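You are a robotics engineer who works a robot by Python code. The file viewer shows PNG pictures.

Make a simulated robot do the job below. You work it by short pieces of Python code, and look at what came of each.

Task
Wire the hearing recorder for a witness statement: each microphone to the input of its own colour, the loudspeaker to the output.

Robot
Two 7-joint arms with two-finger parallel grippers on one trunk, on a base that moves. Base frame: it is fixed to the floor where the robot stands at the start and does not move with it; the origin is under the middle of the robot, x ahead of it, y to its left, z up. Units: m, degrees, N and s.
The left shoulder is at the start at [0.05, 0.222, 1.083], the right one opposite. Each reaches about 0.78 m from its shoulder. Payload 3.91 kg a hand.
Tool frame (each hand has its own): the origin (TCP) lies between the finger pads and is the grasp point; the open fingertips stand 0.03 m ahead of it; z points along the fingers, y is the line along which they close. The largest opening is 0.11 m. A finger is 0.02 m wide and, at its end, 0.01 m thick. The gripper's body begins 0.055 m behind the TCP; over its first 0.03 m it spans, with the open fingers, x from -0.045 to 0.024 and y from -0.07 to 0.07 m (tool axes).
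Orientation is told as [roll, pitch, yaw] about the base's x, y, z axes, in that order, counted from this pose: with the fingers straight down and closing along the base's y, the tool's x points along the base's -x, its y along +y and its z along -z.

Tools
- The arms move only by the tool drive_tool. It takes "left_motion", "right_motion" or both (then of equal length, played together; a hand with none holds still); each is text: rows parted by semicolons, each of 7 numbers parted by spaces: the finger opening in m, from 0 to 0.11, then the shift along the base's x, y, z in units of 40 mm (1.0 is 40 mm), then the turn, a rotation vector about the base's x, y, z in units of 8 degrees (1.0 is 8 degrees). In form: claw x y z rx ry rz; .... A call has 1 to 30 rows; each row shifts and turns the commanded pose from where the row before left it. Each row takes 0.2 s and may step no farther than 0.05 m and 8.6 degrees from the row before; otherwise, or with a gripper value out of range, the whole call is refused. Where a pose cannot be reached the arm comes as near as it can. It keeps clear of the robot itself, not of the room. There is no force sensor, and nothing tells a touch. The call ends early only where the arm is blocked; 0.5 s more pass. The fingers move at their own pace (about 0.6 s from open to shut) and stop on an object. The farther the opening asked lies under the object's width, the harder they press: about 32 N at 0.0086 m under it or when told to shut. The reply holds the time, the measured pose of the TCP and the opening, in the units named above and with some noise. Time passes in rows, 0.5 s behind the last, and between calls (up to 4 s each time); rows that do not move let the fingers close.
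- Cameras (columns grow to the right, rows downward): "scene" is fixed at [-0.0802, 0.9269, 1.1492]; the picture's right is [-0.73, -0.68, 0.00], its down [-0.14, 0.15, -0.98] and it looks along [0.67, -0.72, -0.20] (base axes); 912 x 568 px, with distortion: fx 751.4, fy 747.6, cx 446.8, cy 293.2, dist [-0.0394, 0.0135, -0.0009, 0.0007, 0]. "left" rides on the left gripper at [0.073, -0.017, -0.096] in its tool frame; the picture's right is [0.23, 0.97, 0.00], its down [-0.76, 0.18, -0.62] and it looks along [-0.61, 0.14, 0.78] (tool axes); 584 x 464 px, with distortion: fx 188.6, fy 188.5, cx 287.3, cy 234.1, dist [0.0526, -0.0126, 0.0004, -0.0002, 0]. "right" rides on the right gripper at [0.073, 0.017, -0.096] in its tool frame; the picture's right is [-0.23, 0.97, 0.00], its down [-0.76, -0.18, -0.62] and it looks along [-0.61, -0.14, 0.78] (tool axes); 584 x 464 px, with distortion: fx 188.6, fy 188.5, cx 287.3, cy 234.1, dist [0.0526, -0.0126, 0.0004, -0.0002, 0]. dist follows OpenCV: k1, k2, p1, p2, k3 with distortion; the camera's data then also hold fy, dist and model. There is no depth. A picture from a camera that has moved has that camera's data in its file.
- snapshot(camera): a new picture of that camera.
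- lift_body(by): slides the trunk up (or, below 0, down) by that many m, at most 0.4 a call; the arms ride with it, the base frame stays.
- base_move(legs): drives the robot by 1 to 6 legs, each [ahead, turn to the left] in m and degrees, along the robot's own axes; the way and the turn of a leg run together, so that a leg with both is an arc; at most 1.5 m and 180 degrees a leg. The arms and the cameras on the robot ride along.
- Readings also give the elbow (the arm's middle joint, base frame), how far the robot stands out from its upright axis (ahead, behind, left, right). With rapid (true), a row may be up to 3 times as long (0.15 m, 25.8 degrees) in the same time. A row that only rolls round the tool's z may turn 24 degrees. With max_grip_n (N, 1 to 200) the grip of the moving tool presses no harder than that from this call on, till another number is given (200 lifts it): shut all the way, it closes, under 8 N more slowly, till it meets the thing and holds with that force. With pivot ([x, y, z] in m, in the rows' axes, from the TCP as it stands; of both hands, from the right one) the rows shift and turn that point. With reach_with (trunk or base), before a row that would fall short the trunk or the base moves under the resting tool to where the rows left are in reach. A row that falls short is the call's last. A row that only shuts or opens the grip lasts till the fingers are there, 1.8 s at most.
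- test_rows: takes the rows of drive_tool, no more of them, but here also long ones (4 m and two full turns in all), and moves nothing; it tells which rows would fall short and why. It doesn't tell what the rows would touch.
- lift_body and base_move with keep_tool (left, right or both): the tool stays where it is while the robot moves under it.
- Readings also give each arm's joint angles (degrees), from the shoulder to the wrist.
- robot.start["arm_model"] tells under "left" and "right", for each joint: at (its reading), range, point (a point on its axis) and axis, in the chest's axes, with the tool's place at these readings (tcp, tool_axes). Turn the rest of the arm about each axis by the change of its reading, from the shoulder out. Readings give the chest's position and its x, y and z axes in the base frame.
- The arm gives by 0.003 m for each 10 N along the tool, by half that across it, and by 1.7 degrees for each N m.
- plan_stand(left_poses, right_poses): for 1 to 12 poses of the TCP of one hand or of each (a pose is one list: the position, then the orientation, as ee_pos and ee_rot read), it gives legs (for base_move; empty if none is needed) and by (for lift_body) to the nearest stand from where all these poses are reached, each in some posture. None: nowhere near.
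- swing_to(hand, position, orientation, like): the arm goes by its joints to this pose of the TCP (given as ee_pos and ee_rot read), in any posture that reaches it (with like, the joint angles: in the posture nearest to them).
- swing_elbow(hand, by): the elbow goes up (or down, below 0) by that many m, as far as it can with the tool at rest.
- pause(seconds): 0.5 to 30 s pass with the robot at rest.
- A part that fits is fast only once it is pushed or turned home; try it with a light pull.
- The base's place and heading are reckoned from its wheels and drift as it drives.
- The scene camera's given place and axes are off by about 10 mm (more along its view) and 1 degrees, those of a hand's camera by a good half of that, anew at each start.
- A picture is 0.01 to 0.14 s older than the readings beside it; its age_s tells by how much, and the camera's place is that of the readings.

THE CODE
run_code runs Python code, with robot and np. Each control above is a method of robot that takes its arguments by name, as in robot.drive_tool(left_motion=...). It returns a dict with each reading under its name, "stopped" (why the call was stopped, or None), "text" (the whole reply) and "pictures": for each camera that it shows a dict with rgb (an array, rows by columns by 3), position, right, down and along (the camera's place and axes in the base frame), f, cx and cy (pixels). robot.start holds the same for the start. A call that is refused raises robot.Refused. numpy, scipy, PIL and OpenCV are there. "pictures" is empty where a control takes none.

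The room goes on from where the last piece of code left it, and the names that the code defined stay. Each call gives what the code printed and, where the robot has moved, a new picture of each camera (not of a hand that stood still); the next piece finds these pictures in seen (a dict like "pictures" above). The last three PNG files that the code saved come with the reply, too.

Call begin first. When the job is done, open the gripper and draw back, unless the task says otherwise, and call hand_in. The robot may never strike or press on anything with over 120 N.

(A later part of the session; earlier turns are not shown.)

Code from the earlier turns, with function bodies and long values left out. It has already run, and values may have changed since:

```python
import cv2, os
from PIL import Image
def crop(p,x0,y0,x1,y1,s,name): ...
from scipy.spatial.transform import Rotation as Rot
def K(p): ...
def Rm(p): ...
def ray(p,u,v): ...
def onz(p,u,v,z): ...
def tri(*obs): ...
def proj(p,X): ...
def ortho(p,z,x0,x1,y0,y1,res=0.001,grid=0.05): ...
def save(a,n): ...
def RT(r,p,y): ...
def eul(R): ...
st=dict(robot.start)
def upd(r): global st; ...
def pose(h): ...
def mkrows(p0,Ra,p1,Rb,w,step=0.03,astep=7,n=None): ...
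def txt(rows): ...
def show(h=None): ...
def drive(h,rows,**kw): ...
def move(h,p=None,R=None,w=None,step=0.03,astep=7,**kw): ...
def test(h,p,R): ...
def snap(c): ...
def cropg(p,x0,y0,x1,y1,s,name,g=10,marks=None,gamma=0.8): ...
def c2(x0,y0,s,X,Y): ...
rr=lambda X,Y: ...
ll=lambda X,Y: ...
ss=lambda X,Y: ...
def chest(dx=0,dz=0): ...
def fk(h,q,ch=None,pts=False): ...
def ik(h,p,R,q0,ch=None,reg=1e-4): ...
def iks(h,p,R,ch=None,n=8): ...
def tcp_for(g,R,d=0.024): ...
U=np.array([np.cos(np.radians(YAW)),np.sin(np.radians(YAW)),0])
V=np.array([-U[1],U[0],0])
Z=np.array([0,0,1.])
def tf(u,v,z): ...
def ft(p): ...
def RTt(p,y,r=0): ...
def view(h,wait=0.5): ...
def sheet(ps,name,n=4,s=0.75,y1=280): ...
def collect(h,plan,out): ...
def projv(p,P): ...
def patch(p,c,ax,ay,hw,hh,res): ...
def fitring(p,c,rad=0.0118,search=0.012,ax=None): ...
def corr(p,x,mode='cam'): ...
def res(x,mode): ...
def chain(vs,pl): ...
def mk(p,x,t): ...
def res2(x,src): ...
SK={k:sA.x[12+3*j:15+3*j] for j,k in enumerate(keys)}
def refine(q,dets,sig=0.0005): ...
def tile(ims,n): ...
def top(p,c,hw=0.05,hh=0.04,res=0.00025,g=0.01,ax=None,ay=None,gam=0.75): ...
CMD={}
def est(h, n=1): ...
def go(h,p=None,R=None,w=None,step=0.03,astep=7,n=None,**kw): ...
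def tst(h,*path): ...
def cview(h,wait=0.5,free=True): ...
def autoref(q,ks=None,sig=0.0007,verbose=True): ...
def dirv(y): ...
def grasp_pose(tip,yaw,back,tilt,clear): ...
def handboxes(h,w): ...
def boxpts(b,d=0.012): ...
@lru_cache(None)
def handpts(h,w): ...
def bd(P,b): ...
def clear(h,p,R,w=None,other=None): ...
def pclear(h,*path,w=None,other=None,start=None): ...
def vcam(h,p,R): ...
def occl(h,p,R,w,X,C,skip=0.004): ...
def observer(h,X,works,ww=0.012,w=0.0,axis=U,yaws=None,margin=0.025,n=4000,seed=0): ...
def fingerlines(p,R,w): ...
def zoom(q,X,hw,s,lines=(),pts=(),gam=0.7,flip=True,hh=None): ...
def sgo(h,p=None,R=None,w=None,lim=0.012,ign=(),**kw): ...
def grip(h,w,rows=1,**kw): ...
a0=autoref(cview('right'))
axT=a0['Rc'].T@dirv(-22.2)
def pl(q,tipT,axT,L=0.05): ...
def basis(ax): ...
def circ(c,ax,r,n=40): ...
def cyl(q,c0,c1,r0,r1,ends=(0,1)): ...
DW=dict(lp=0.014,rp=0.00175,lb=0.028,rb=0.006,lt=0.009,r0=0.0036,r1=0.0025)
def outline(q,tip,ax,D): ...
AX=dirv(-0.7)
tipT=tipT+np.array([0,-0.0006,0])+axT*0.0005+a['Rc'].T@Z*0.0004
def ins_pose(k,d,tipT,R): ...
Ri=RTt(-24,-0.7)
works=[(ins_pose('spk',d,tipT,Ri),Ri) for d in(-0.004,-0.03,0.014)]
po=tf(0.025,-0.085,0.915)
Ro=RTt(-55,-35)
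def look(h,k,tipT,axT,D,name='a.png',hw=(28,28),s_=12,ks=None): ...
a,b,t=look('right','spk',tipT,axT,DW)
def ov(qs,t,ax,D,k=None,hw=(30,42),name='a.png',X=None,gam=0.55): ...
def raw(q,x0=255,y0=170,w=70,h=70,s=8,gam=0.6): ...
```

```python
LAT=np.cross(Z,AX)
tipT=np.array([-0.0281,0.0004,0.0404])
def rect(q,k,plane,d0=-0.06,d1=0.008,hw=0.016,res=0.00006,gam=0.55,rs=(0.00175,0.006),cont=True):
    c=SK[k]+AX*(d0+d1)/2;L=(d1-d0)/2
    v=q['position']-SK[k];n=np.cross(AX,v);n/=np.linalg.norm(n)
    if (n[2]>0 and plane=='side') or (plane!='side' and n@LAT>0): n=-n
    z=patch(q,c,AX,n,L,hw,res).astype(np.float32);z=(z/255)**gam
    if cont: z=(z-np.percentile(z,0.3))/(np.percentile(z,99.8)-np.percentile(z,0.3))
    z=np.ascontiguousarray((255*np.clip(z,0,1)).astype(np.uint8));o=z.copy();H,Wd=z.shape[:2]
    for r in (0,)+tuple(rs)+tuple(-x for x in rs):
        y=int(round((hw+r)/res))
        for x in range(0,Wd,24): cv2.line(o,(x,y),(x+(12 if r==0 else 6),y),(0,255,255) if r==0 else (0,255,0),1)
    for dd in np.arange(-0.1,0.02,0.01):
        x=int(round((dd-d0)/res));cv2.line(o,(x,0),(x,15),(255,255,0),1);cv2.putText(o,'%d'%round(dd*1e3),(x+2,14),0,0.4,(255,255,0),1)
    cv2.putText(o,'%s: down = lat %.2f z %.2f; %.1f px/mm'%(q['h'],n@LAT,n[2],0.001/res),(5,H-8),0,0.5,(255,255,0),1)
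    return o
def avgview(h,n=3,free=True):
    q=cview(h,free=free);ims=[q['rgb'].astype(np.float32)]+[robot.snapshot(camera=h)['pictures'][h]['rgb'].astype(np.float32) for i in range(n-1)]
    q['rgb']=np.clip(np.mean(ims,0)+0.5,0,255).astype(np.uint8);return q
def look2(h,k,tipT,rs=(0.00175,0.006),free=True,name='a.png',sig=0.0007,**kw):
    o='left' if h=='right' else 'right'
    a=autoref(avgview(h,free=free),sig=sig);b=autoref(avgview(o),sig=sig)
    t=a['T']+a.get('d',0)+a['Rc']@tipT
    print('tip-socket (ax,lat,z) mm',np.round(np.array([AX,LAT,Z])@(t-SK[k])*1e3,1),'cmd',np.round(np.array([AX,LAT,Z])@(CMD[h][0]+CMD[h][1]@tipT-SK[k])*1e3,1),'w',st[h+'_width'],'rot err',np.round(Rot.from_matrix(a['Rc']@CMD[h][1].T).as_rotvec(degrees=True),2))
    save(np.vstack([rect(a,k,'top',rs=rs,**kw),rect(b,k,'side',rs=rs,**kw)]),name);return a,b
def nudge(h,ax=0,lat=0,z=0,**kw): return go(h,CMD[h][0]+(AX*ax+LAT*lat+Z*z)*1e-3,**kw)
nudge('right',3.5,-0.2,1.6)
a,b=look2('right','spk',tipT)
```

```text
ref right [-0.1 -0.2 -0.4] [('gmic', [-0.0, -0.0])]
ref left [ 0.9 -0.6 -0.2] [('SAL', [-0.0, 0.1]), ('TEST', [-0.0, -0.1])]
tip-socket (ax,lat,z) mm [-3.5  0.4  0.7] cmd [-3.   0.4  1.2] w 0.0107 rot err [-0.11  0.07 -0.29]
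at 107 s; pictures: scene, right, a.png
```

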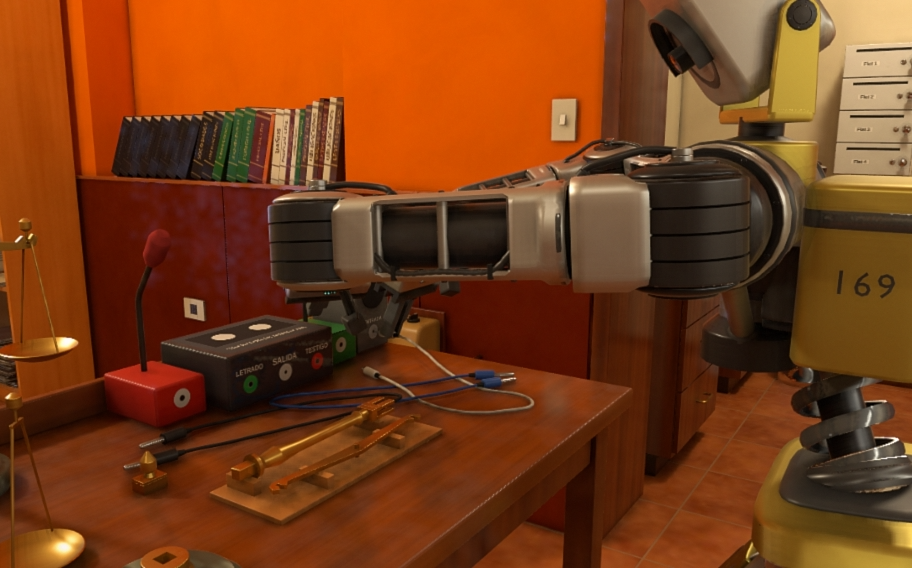

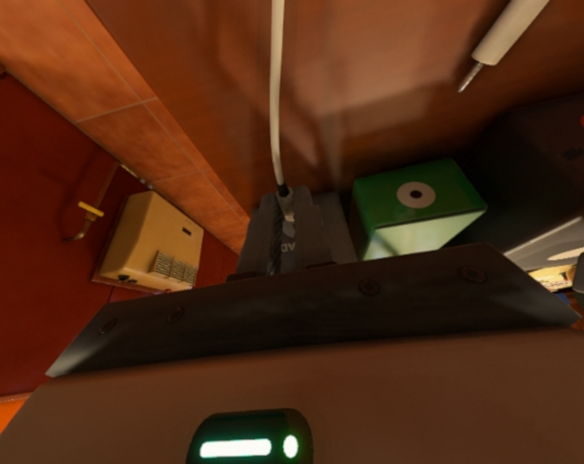

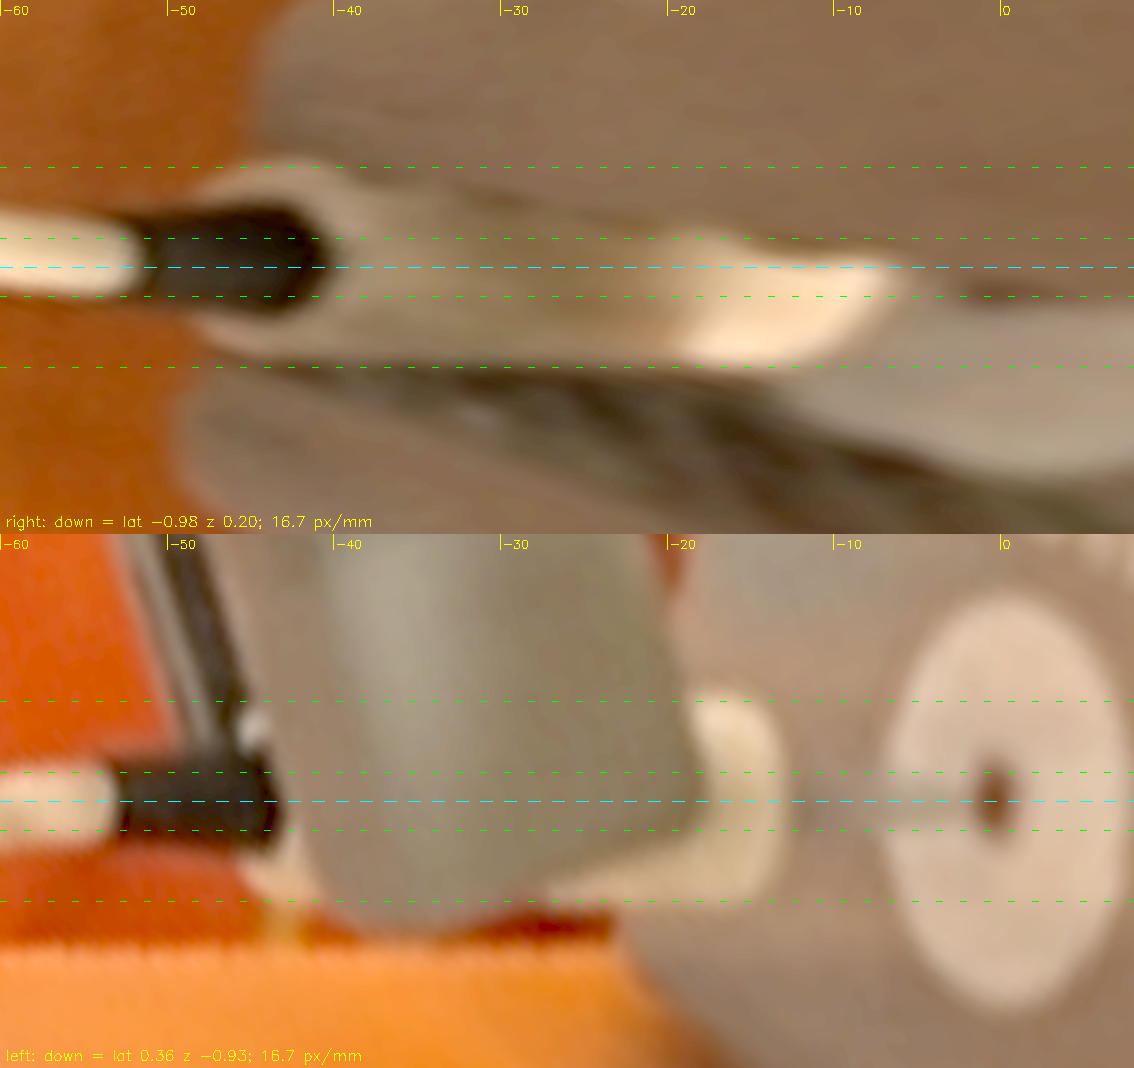

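```python
nudge('right',0,-0.5,-0.1)
nudge('right',7,0,0,n=4)
a,b=look2('right','spk',tipT)
```

```text
ref right [-0.1 -0.1 -0.2] [('gmic', [-0.0, -0.0])]
ref left [ 0.8 -0.6 -0.1] [('SAL', [-0.0, 0.1]), ('TEST', [-0.0, -0.1])]
tip-socket (ax,lat,z) mm [3.4 0.5 0.5] cmd [ 4.  -0.1  1.1] w 0.0107 rot err [-0.17  0.24 -0.09]
at 109 s; pictures: scene, right, a.png
```

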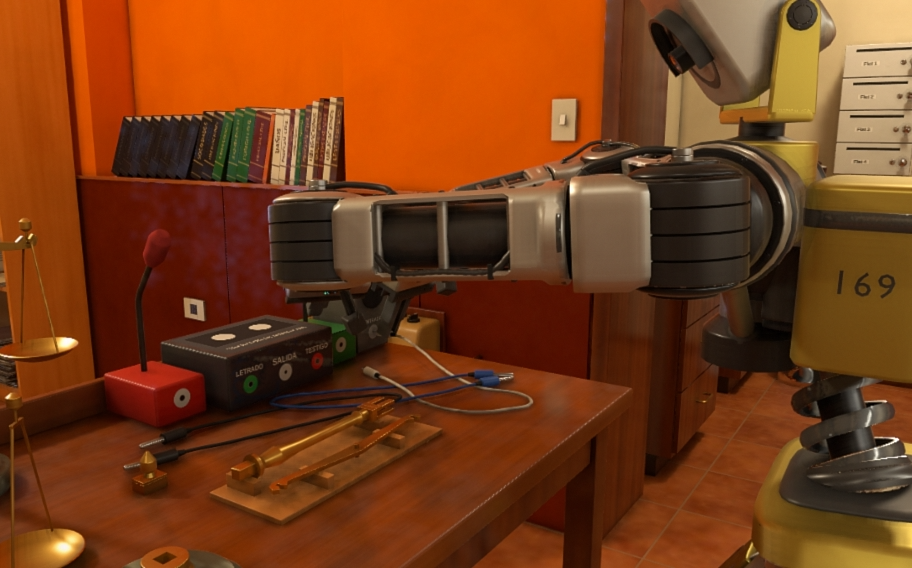

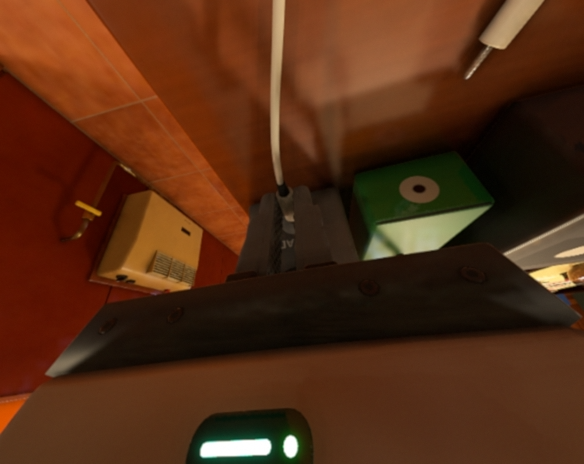

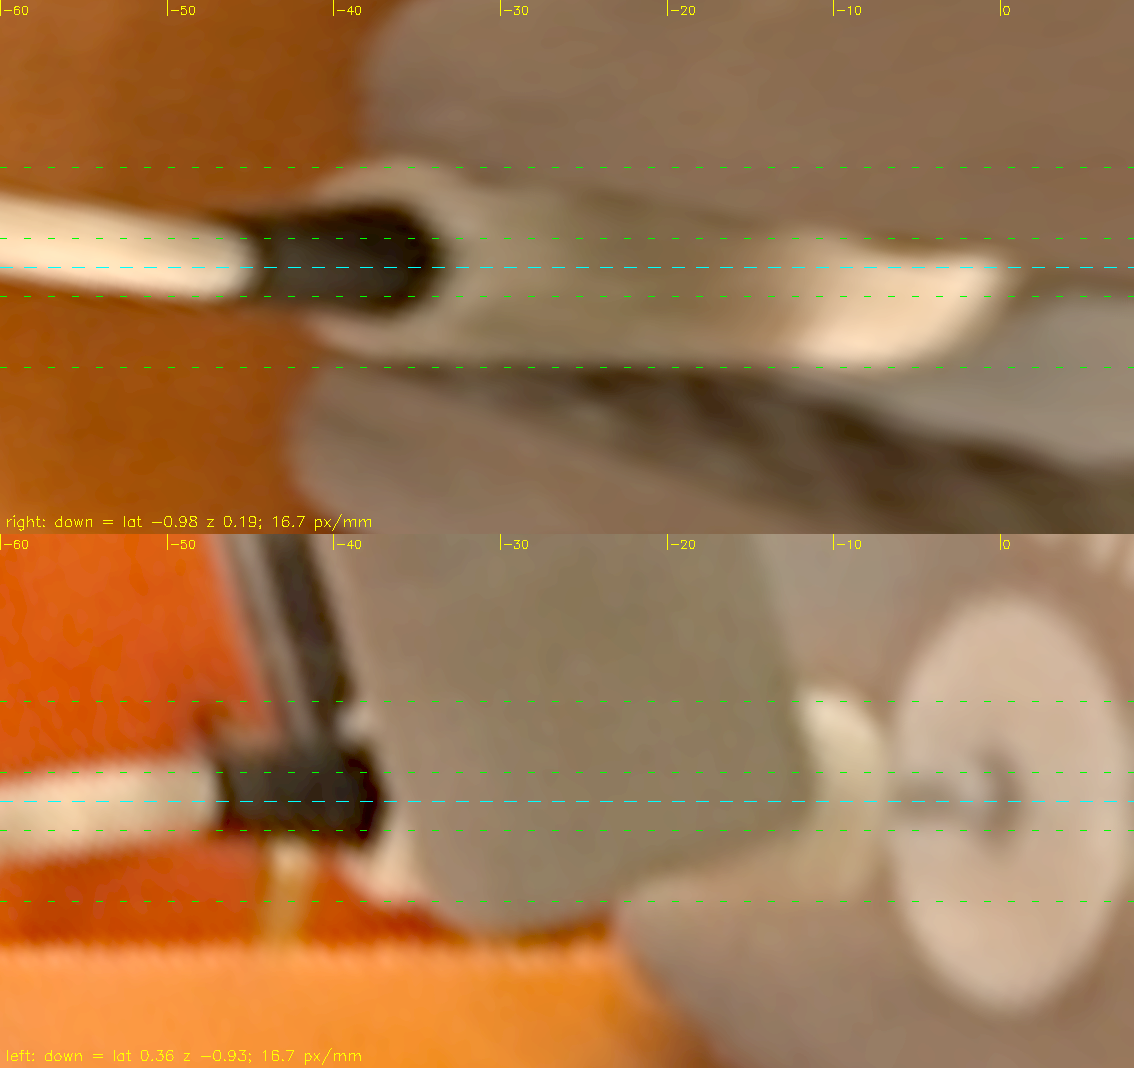

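```python
nudge('right',9,-0.2,0,n=6)
a,b=look2('right','spk',tipT)
```

```text
pose error right [-0.0053 -0.0002 -0.0003] 0.41464321328849807
ref right [-0.5  0.2 -0.4] [('gmic', [0.0, -0.0])]
ref left [ 0.8 -1.  -0.1] [('SAL', [-0.0, 0.0]), ('TEST', [0.0, -0.0])]
tip-socket (ax,lat,z) mm [8.7 0.3 0.6] cmd [13.  -0.3  1.1] w 0.0107 rot err [-0.27  0.37  0.1 ]
at 112 s; pictures: scene, right, a.png
```

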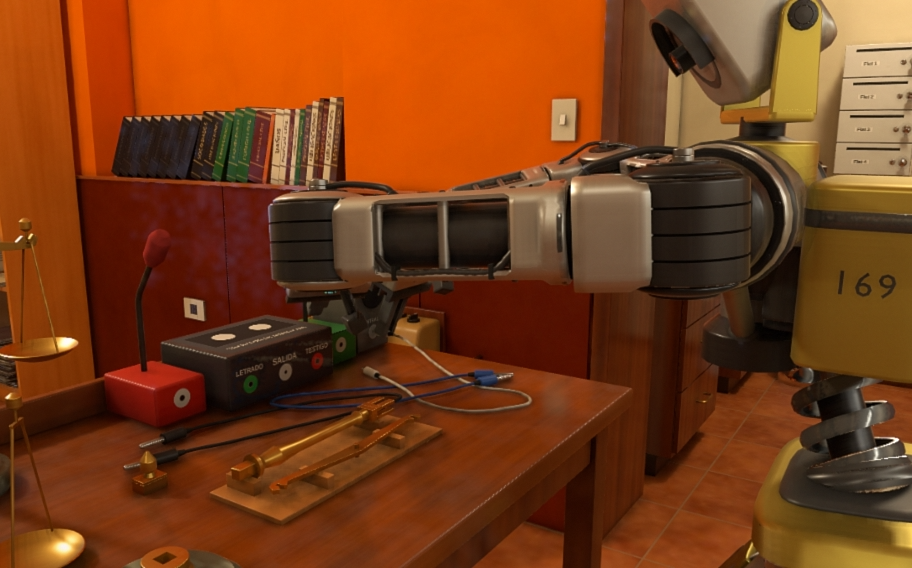

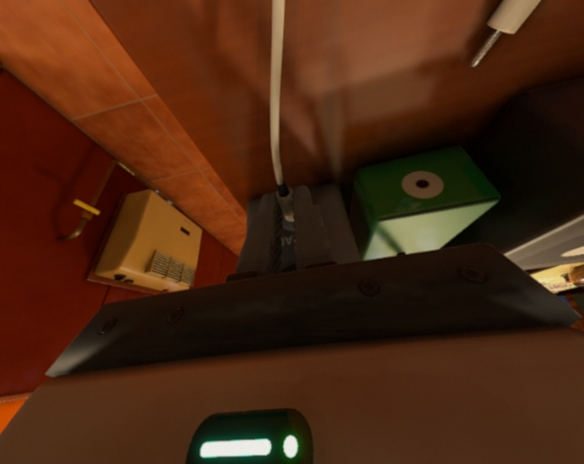

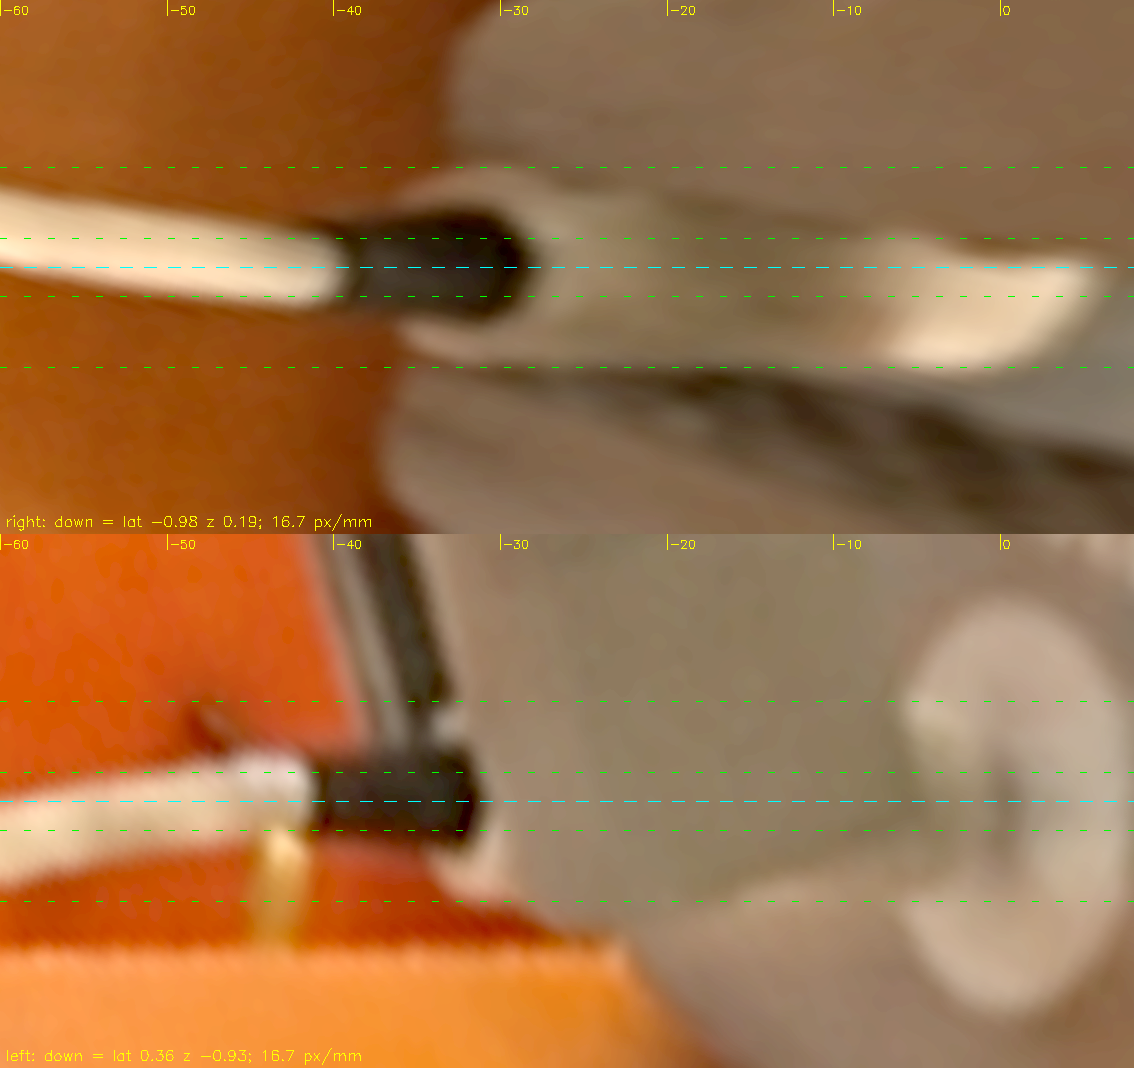

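```python
cropg(b,0,60,280,280,4,'a.png',g=0,gamma=0.6)
im=np.array(Image.open('a.png'))[::-1,::-1];save(np.ascontiguousarray(im),'a.png')
sc=view('scene');cropg(sc,290,240,480,380,6,'b.png',g=0,gamma=0.6);show();print(st['chest position'])
```

```text
left [0.7697, 0.2717, 0.9161] [0.3, -54.9, -25.6] w 0.0003 q [85.9, 17.9, -95.7, 74.8, 54.8, -34.0, 41.4] elb [0.4199, 0.5326, 1.0611]
right [0.7891, 0.1089, 0.8591] [-0.4, -23.6, 9.2] w 0.0107 q [93.3, 28.1, -107.3, 68.5, -98.7, 59.4, -133.7] elb [0.5143, -0.1027, 1.0983]
[0.1382, 0.1844, 1.0886]
at 112 s; pictures: scene, a.png, b.png
```

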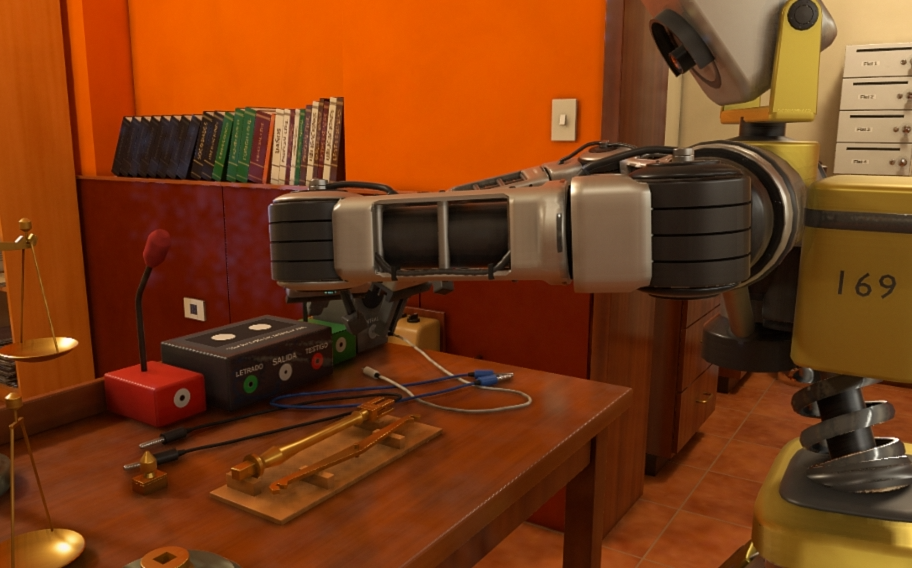

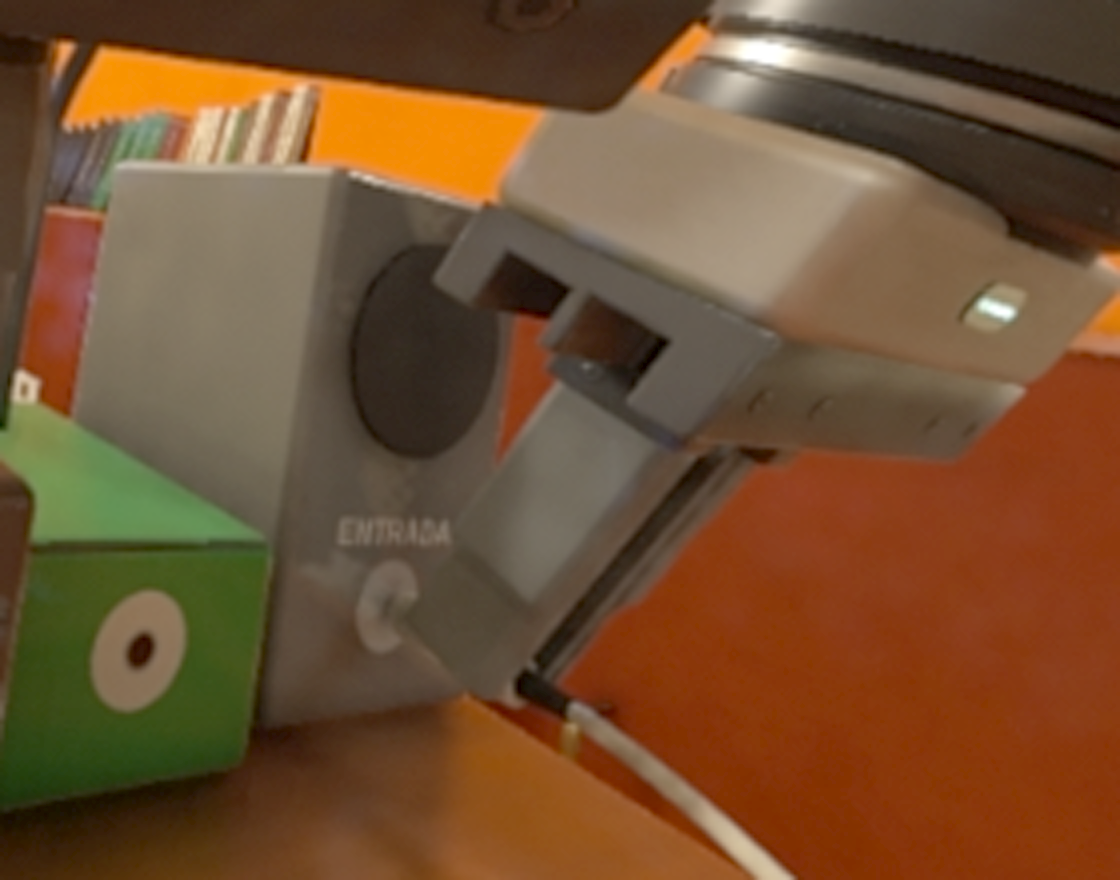

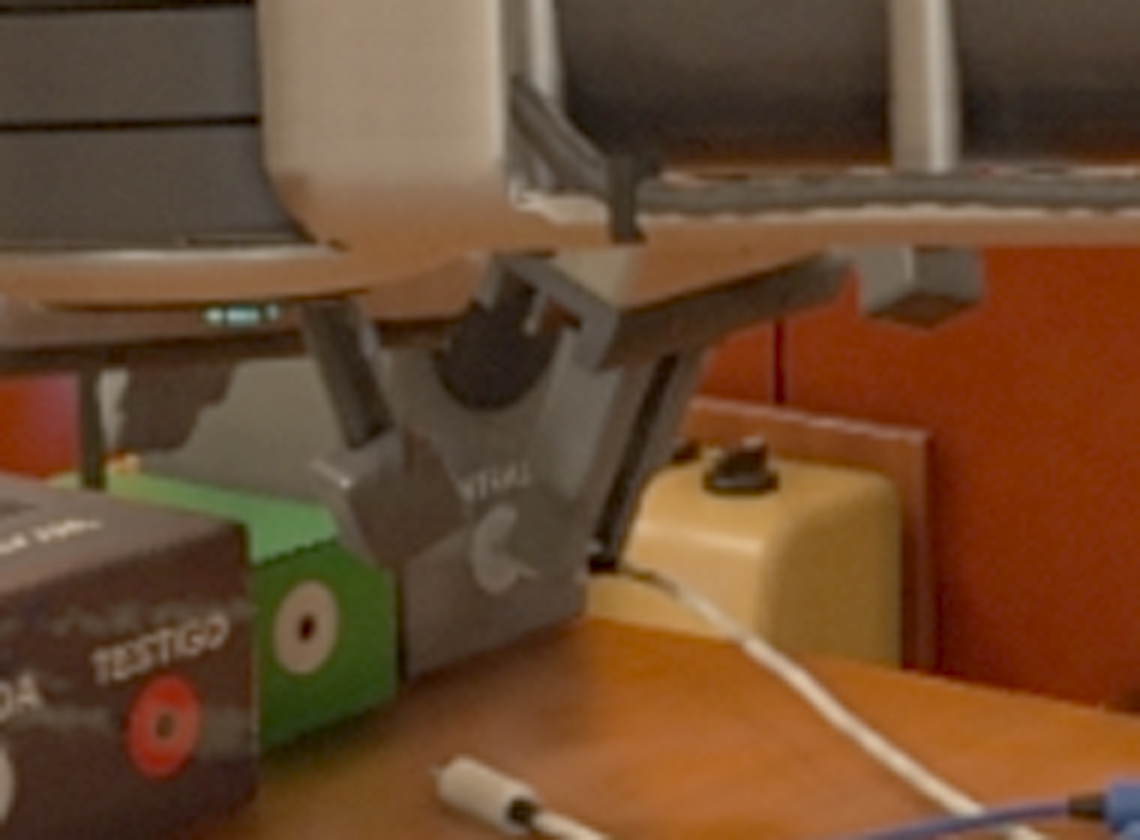

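```python
nudge('right',3,0,0,n=3)
a,b=look2('right','spk',tipT);print(st['chest position'])
```

```text
pose error right [-0.0044 -0.0012  0.0011] 0.4855788378474825
ref right [-0.6  0.  -0.7] [('gmic', [-0.0, -0.0])]
ref left [ 0.9 -1.  -0.1] [('SAL', [-0.0, 0.0]), ('TEST', [0.0, -0.0])]
tip-socket (ax,lat,z) mm [12.   0.1  0.6] cmd [16.  -0.3  1.1] w 0.0107 rot err [-0.26  0.41  0.03]
[0.1383, 0.1844, 1.0886]
at 114 s; pictures: scene, right, a.png
```

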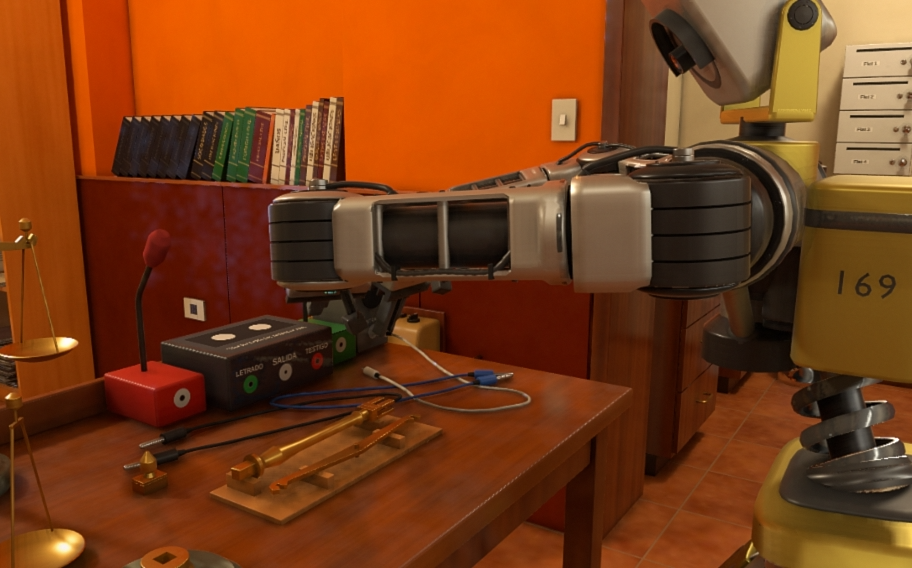

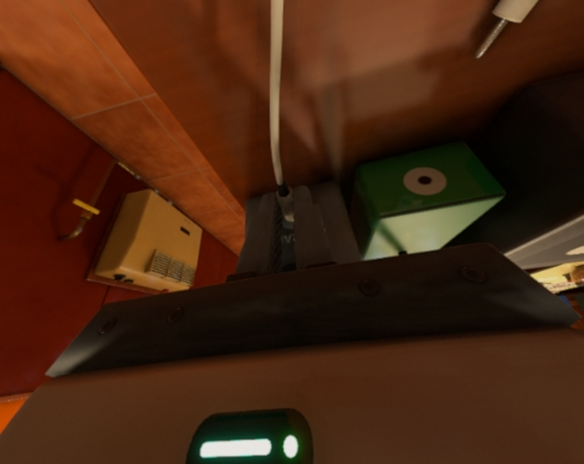

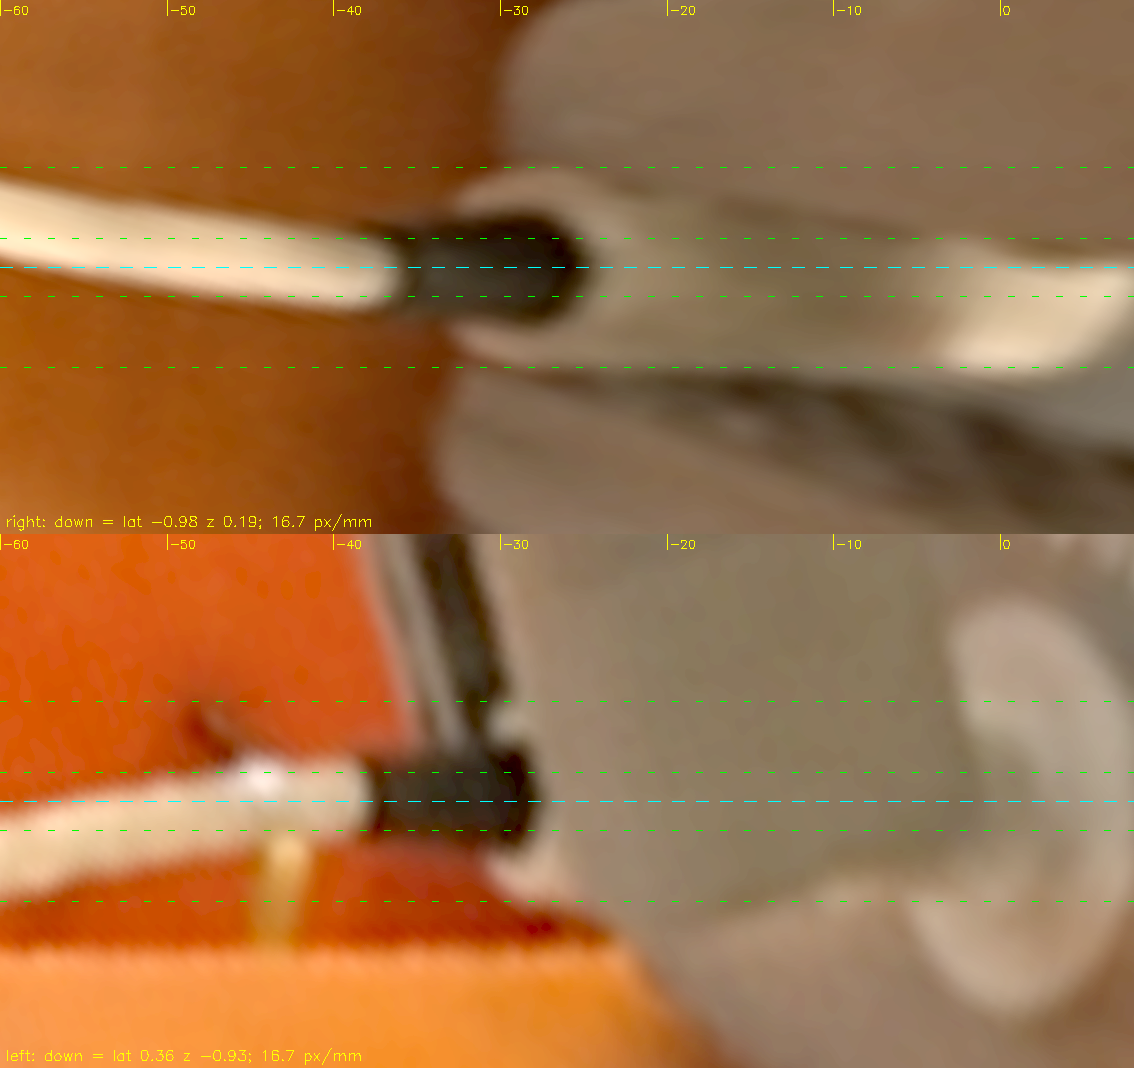

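```python
nudge('right',3,0,0,n=3)
a,b=look2('right','spk',tipT);print(st['chest position'])
```

```text
pose error right [-0.005  -0.0008  0.0006] 0.5830946997198219
ref right [-0.9  0.4 -0.6] [('gmic', [0.0, -0.0])]
ref left [ 0.8 -1.  -0.1] [('SAL', [-0.0, 0.0]), ('TEST', [0.0, -0.0])]
tip-socket (ax,lat,z) mm [13.8  0.3  0.4] cmd [19.  -0.3  1.1] w 0.0107 rot err [-0.33  0.5  -0.15]
[0.1381, 0.1843, 1.0886]
at 116 s; pictures: scene, a.png
```

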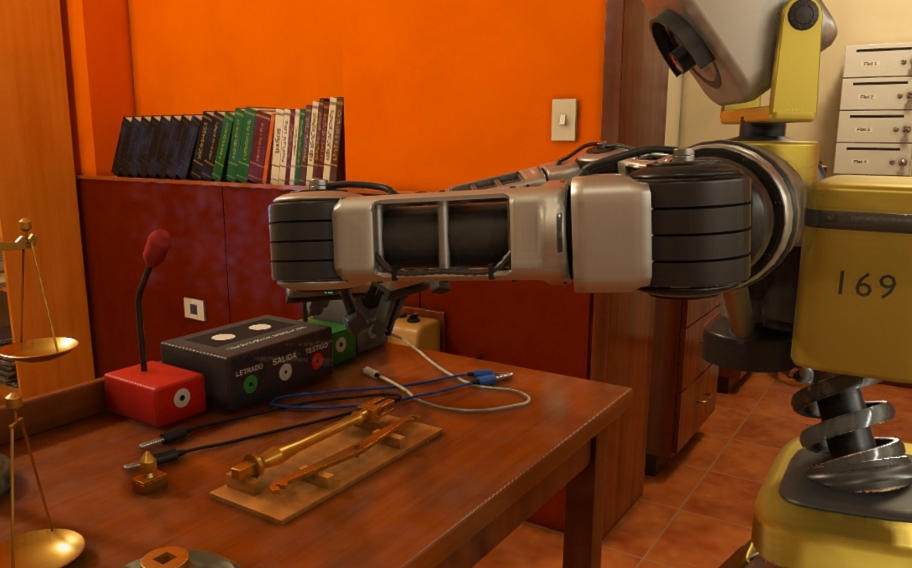

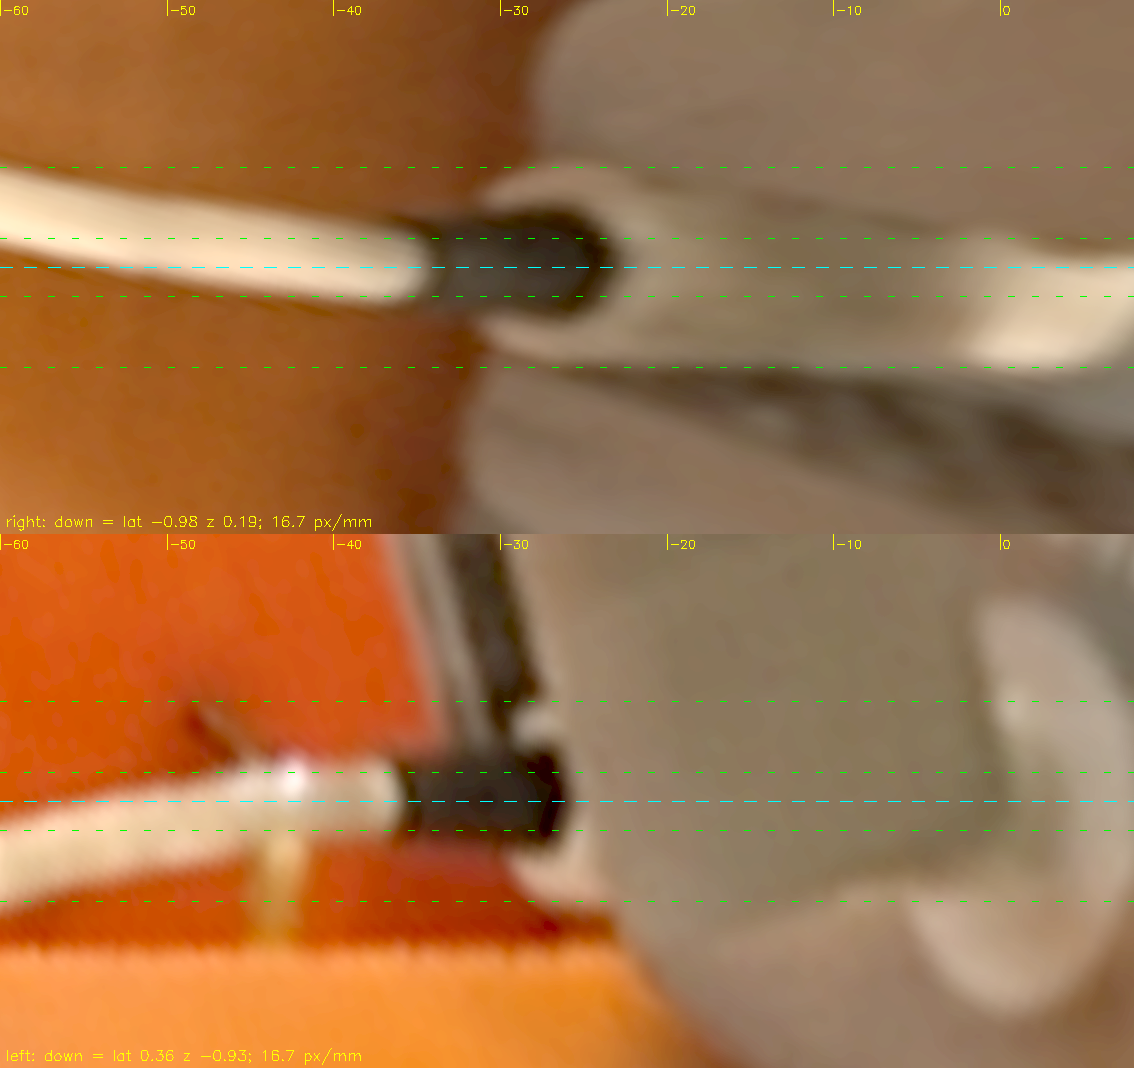

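```python
nudge('right',2,0,0,n=2)
a,b1=look2('right','spk',tipT)
nudge('right',-8,0,0,n=4)
a,b2=look2('right','spk',tipT)
save(np.vstack([rect(b1,'spk','side'),rect(b2,'spk','side')]),'a.png')
```

```text
pose error right [-0.0068 -0.0009  0.0006] 0.8820255218795213
ref right [-1.   0.4 -0.8] [('gmic', [0.0, -0.0])]
ref left [ 0.1 -1.2  0.5] [('SAL', [-0.0, -0.0]), ('TEST', [0.0, -0.1]), ('gmic', [0.0, 0.2])]
tip-socket (ax,lat,z) mm [14.6  0.7 -0.2] cmd [21.  -0.3  1.1] w 0.0107 rot err [-0.5   0.8  -0.02]
ref right [ 0.3 -0.1  0.3] [('gmic', [-0.0, 0.0])]
ref left [ 1.4 -0.3 -0.3] [('SAL', [-0.0, 0.0]), ('TEST', [0.0, -0.1])]
tip-socket (ax,lat,z) mm [13.2 -0.1  0.9] cmd [13.  -0.3  1.1] w 0.0107 rot err [-0.27 -0.17 -0.03]
at 119 s; pictures: scene, a.png
```

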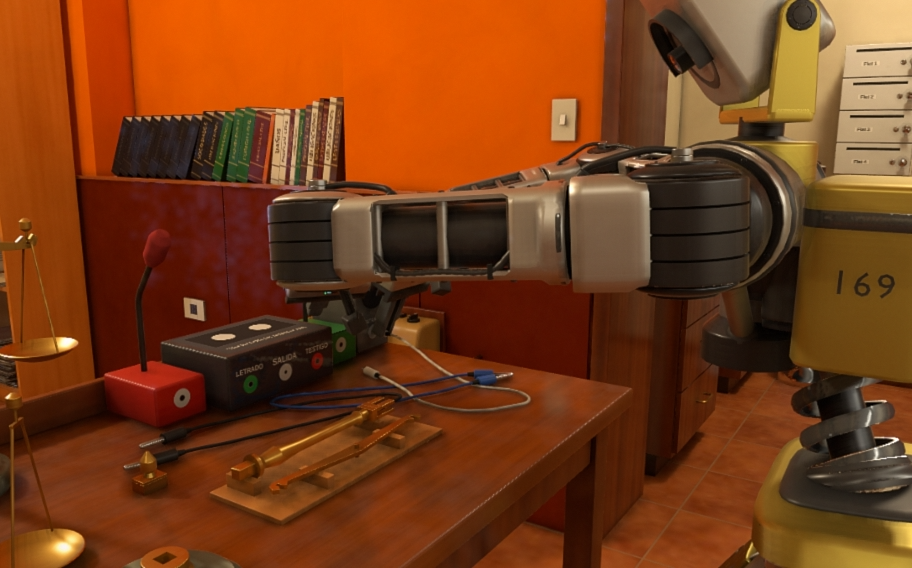

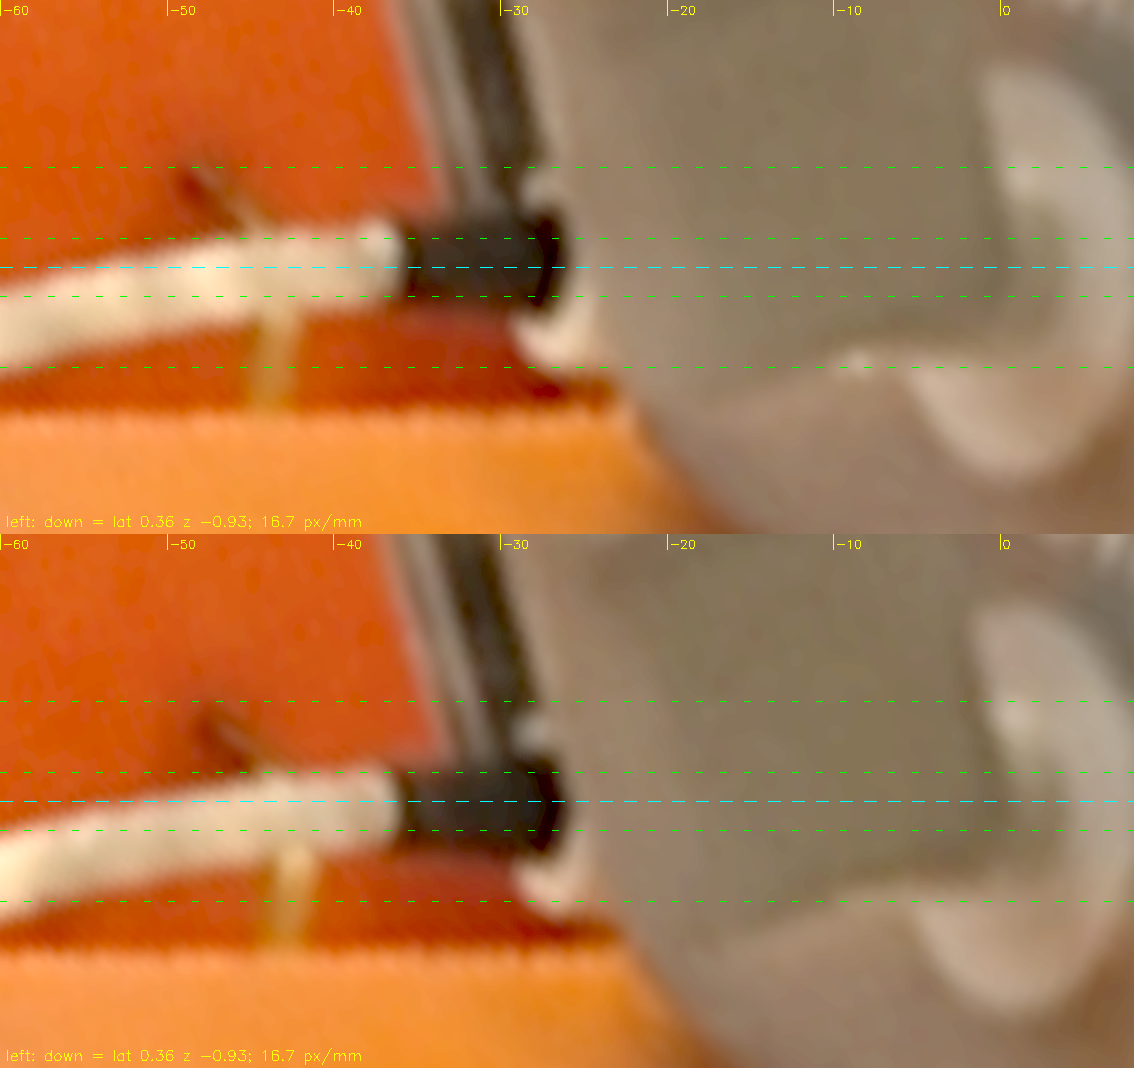

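```python
nudge('right',1,0,0)
grip('right',0.026,2)
go('right',CMD['right'][0]-CMD['right'][1][:,2]*0.04-AX*0.005,step=0.012)
b=autoref(avgview('left'));a=autoref(avgview('right'))
save(np.vstack([rect(a,'spk','top'),rect(b,'spk','side')]),'a.png')
```

```text
ref left [ 1.3 -0.6 -0.4] [('SAL', [-0.0, 0.1]), ('TEST', [0.0, -0.1])]
ref right [ 0.3 -0.2  0.1] [('gmic', [-0.0, 0.0])]
at 123 s; pictures: scene, right, a.png
```

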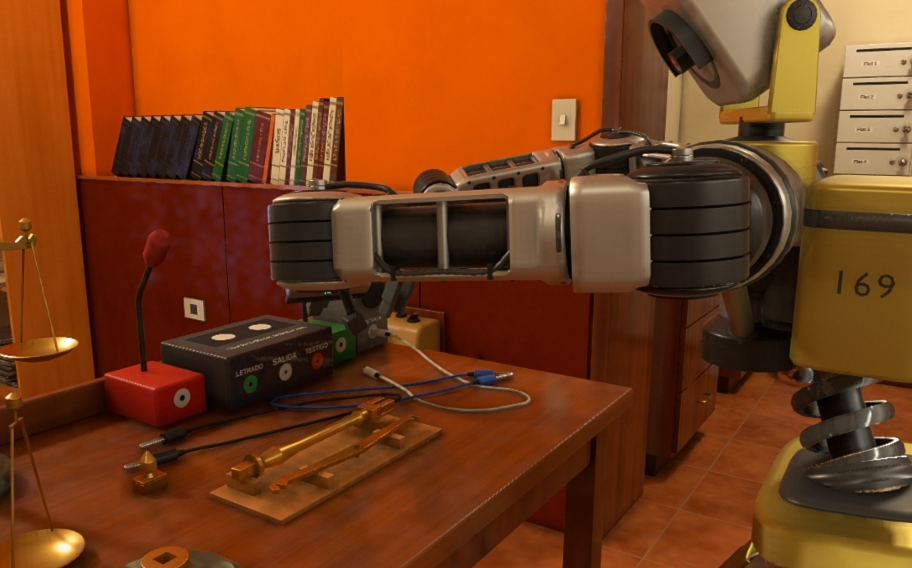

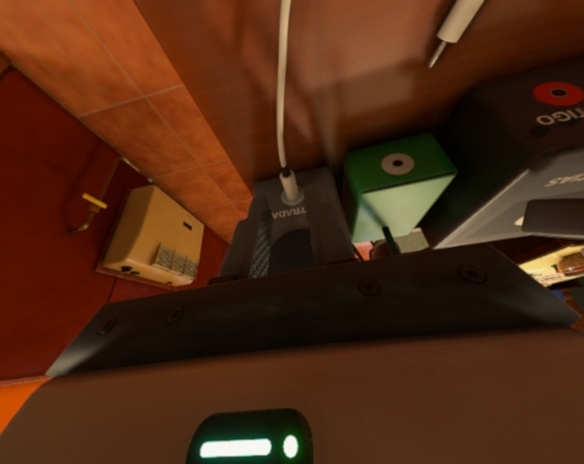

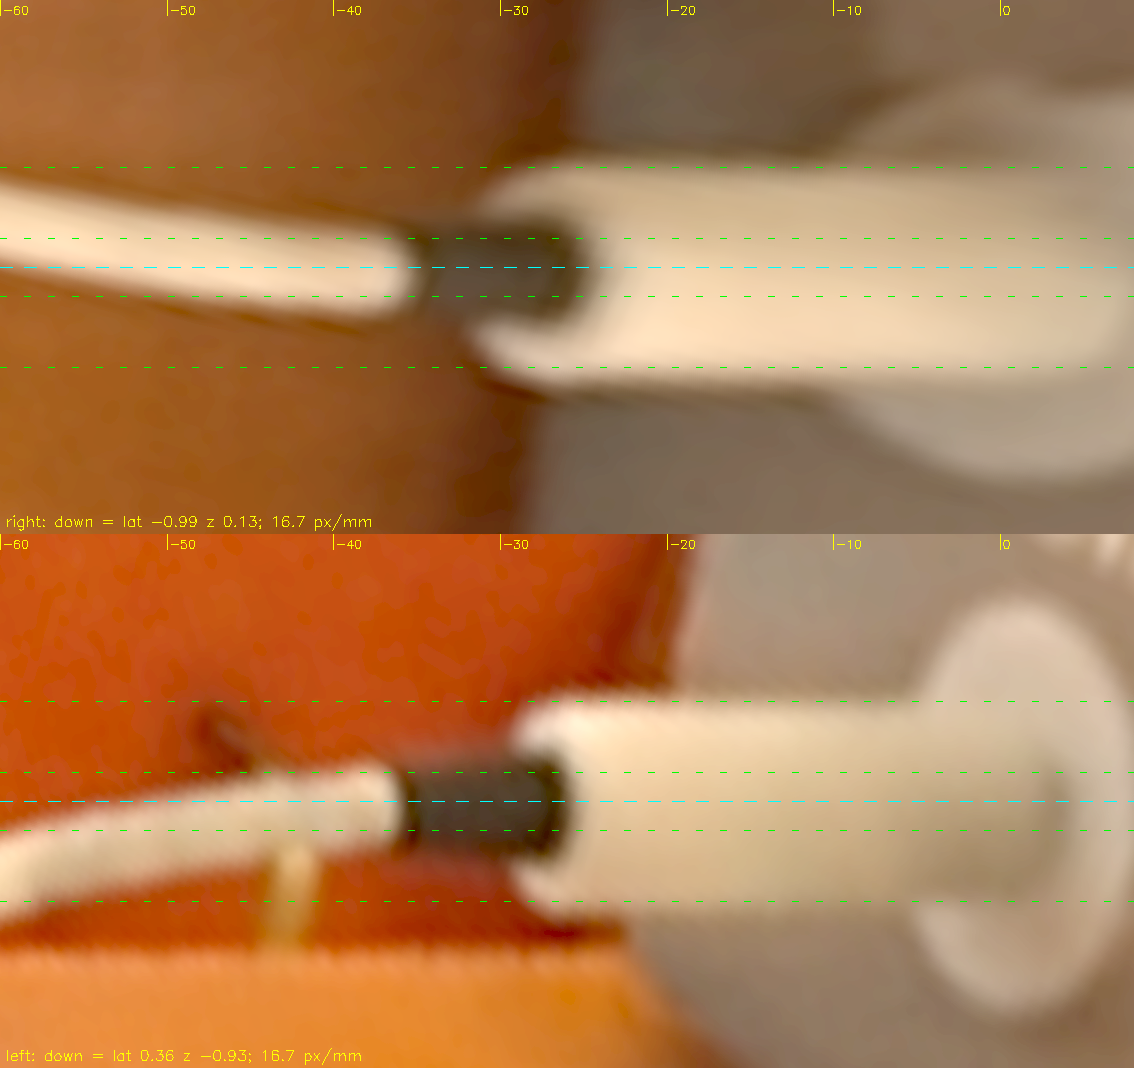

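```python
sgo('left',CMD['left'][0]+Z*0.03-U*0.02+V*0.02);sgo('left',tf(-0.1,0.1,1.0),RTt(-15,-15),w=0.11)
sgo('right',CMD['right'][0]+Z*0.03-U*0.03);sgo('right',tf(-0.10,-0.2,0.97),RTt(-10,0),w=0.11)
a=autoref(avgview('right'));b=autoref(avgview('left'))
def tmap(q,u0=-0.35,u1=0.08,v0=-0.36,v1=0.33,z=0.806,res=0.0005,g=0.05):
    c=tf((u0+u1)/2,(v0+v1)/2,z);im=patch(q,c,-V,-U,(v1-v0)/2,(u1-u0)/2,res);im=(255*(im/255.)**0.7).astype(np.uint8);o=im.copy()
    for u in np.arange(np.ceil(u0/g)*g,u1,g): r=int(round((u1-u)/res));cv2.line(o,(0,r),(o.shape[1],r),(255,255,255),1);cv2.putText(im,'%.2f'%u,(2,r-2),0,0.4,(0,255,255),1)
    for v in np.arange(np.ceil(v0/g)*g,v1,g): r=int(round((v1-v)/res));cv2.line(o,(r,0),(r,o.shape[0]),(255,255,255),1);cv2.putText(im,'%.2f'%v,(r+2,12),0,0.4,(0,255,255),1)
    return cv2.addWeighted(im,0.8,o,0.2,0)
save(tmap(a),'a.png');save(tmap(b),'b.png')
```

```text
ref right [-0.1  0.6  0.5] [('LET', [0.0, 0.1]), ('SAL', [0.0, 0.1]), ('gmic', [-0.0, -0.2])]
ref left [0.2 0.1 0.2] [('gmic', [0.0, 0.0])]
at 129 s; pictures: scene, right, left, a.png, b.png
```

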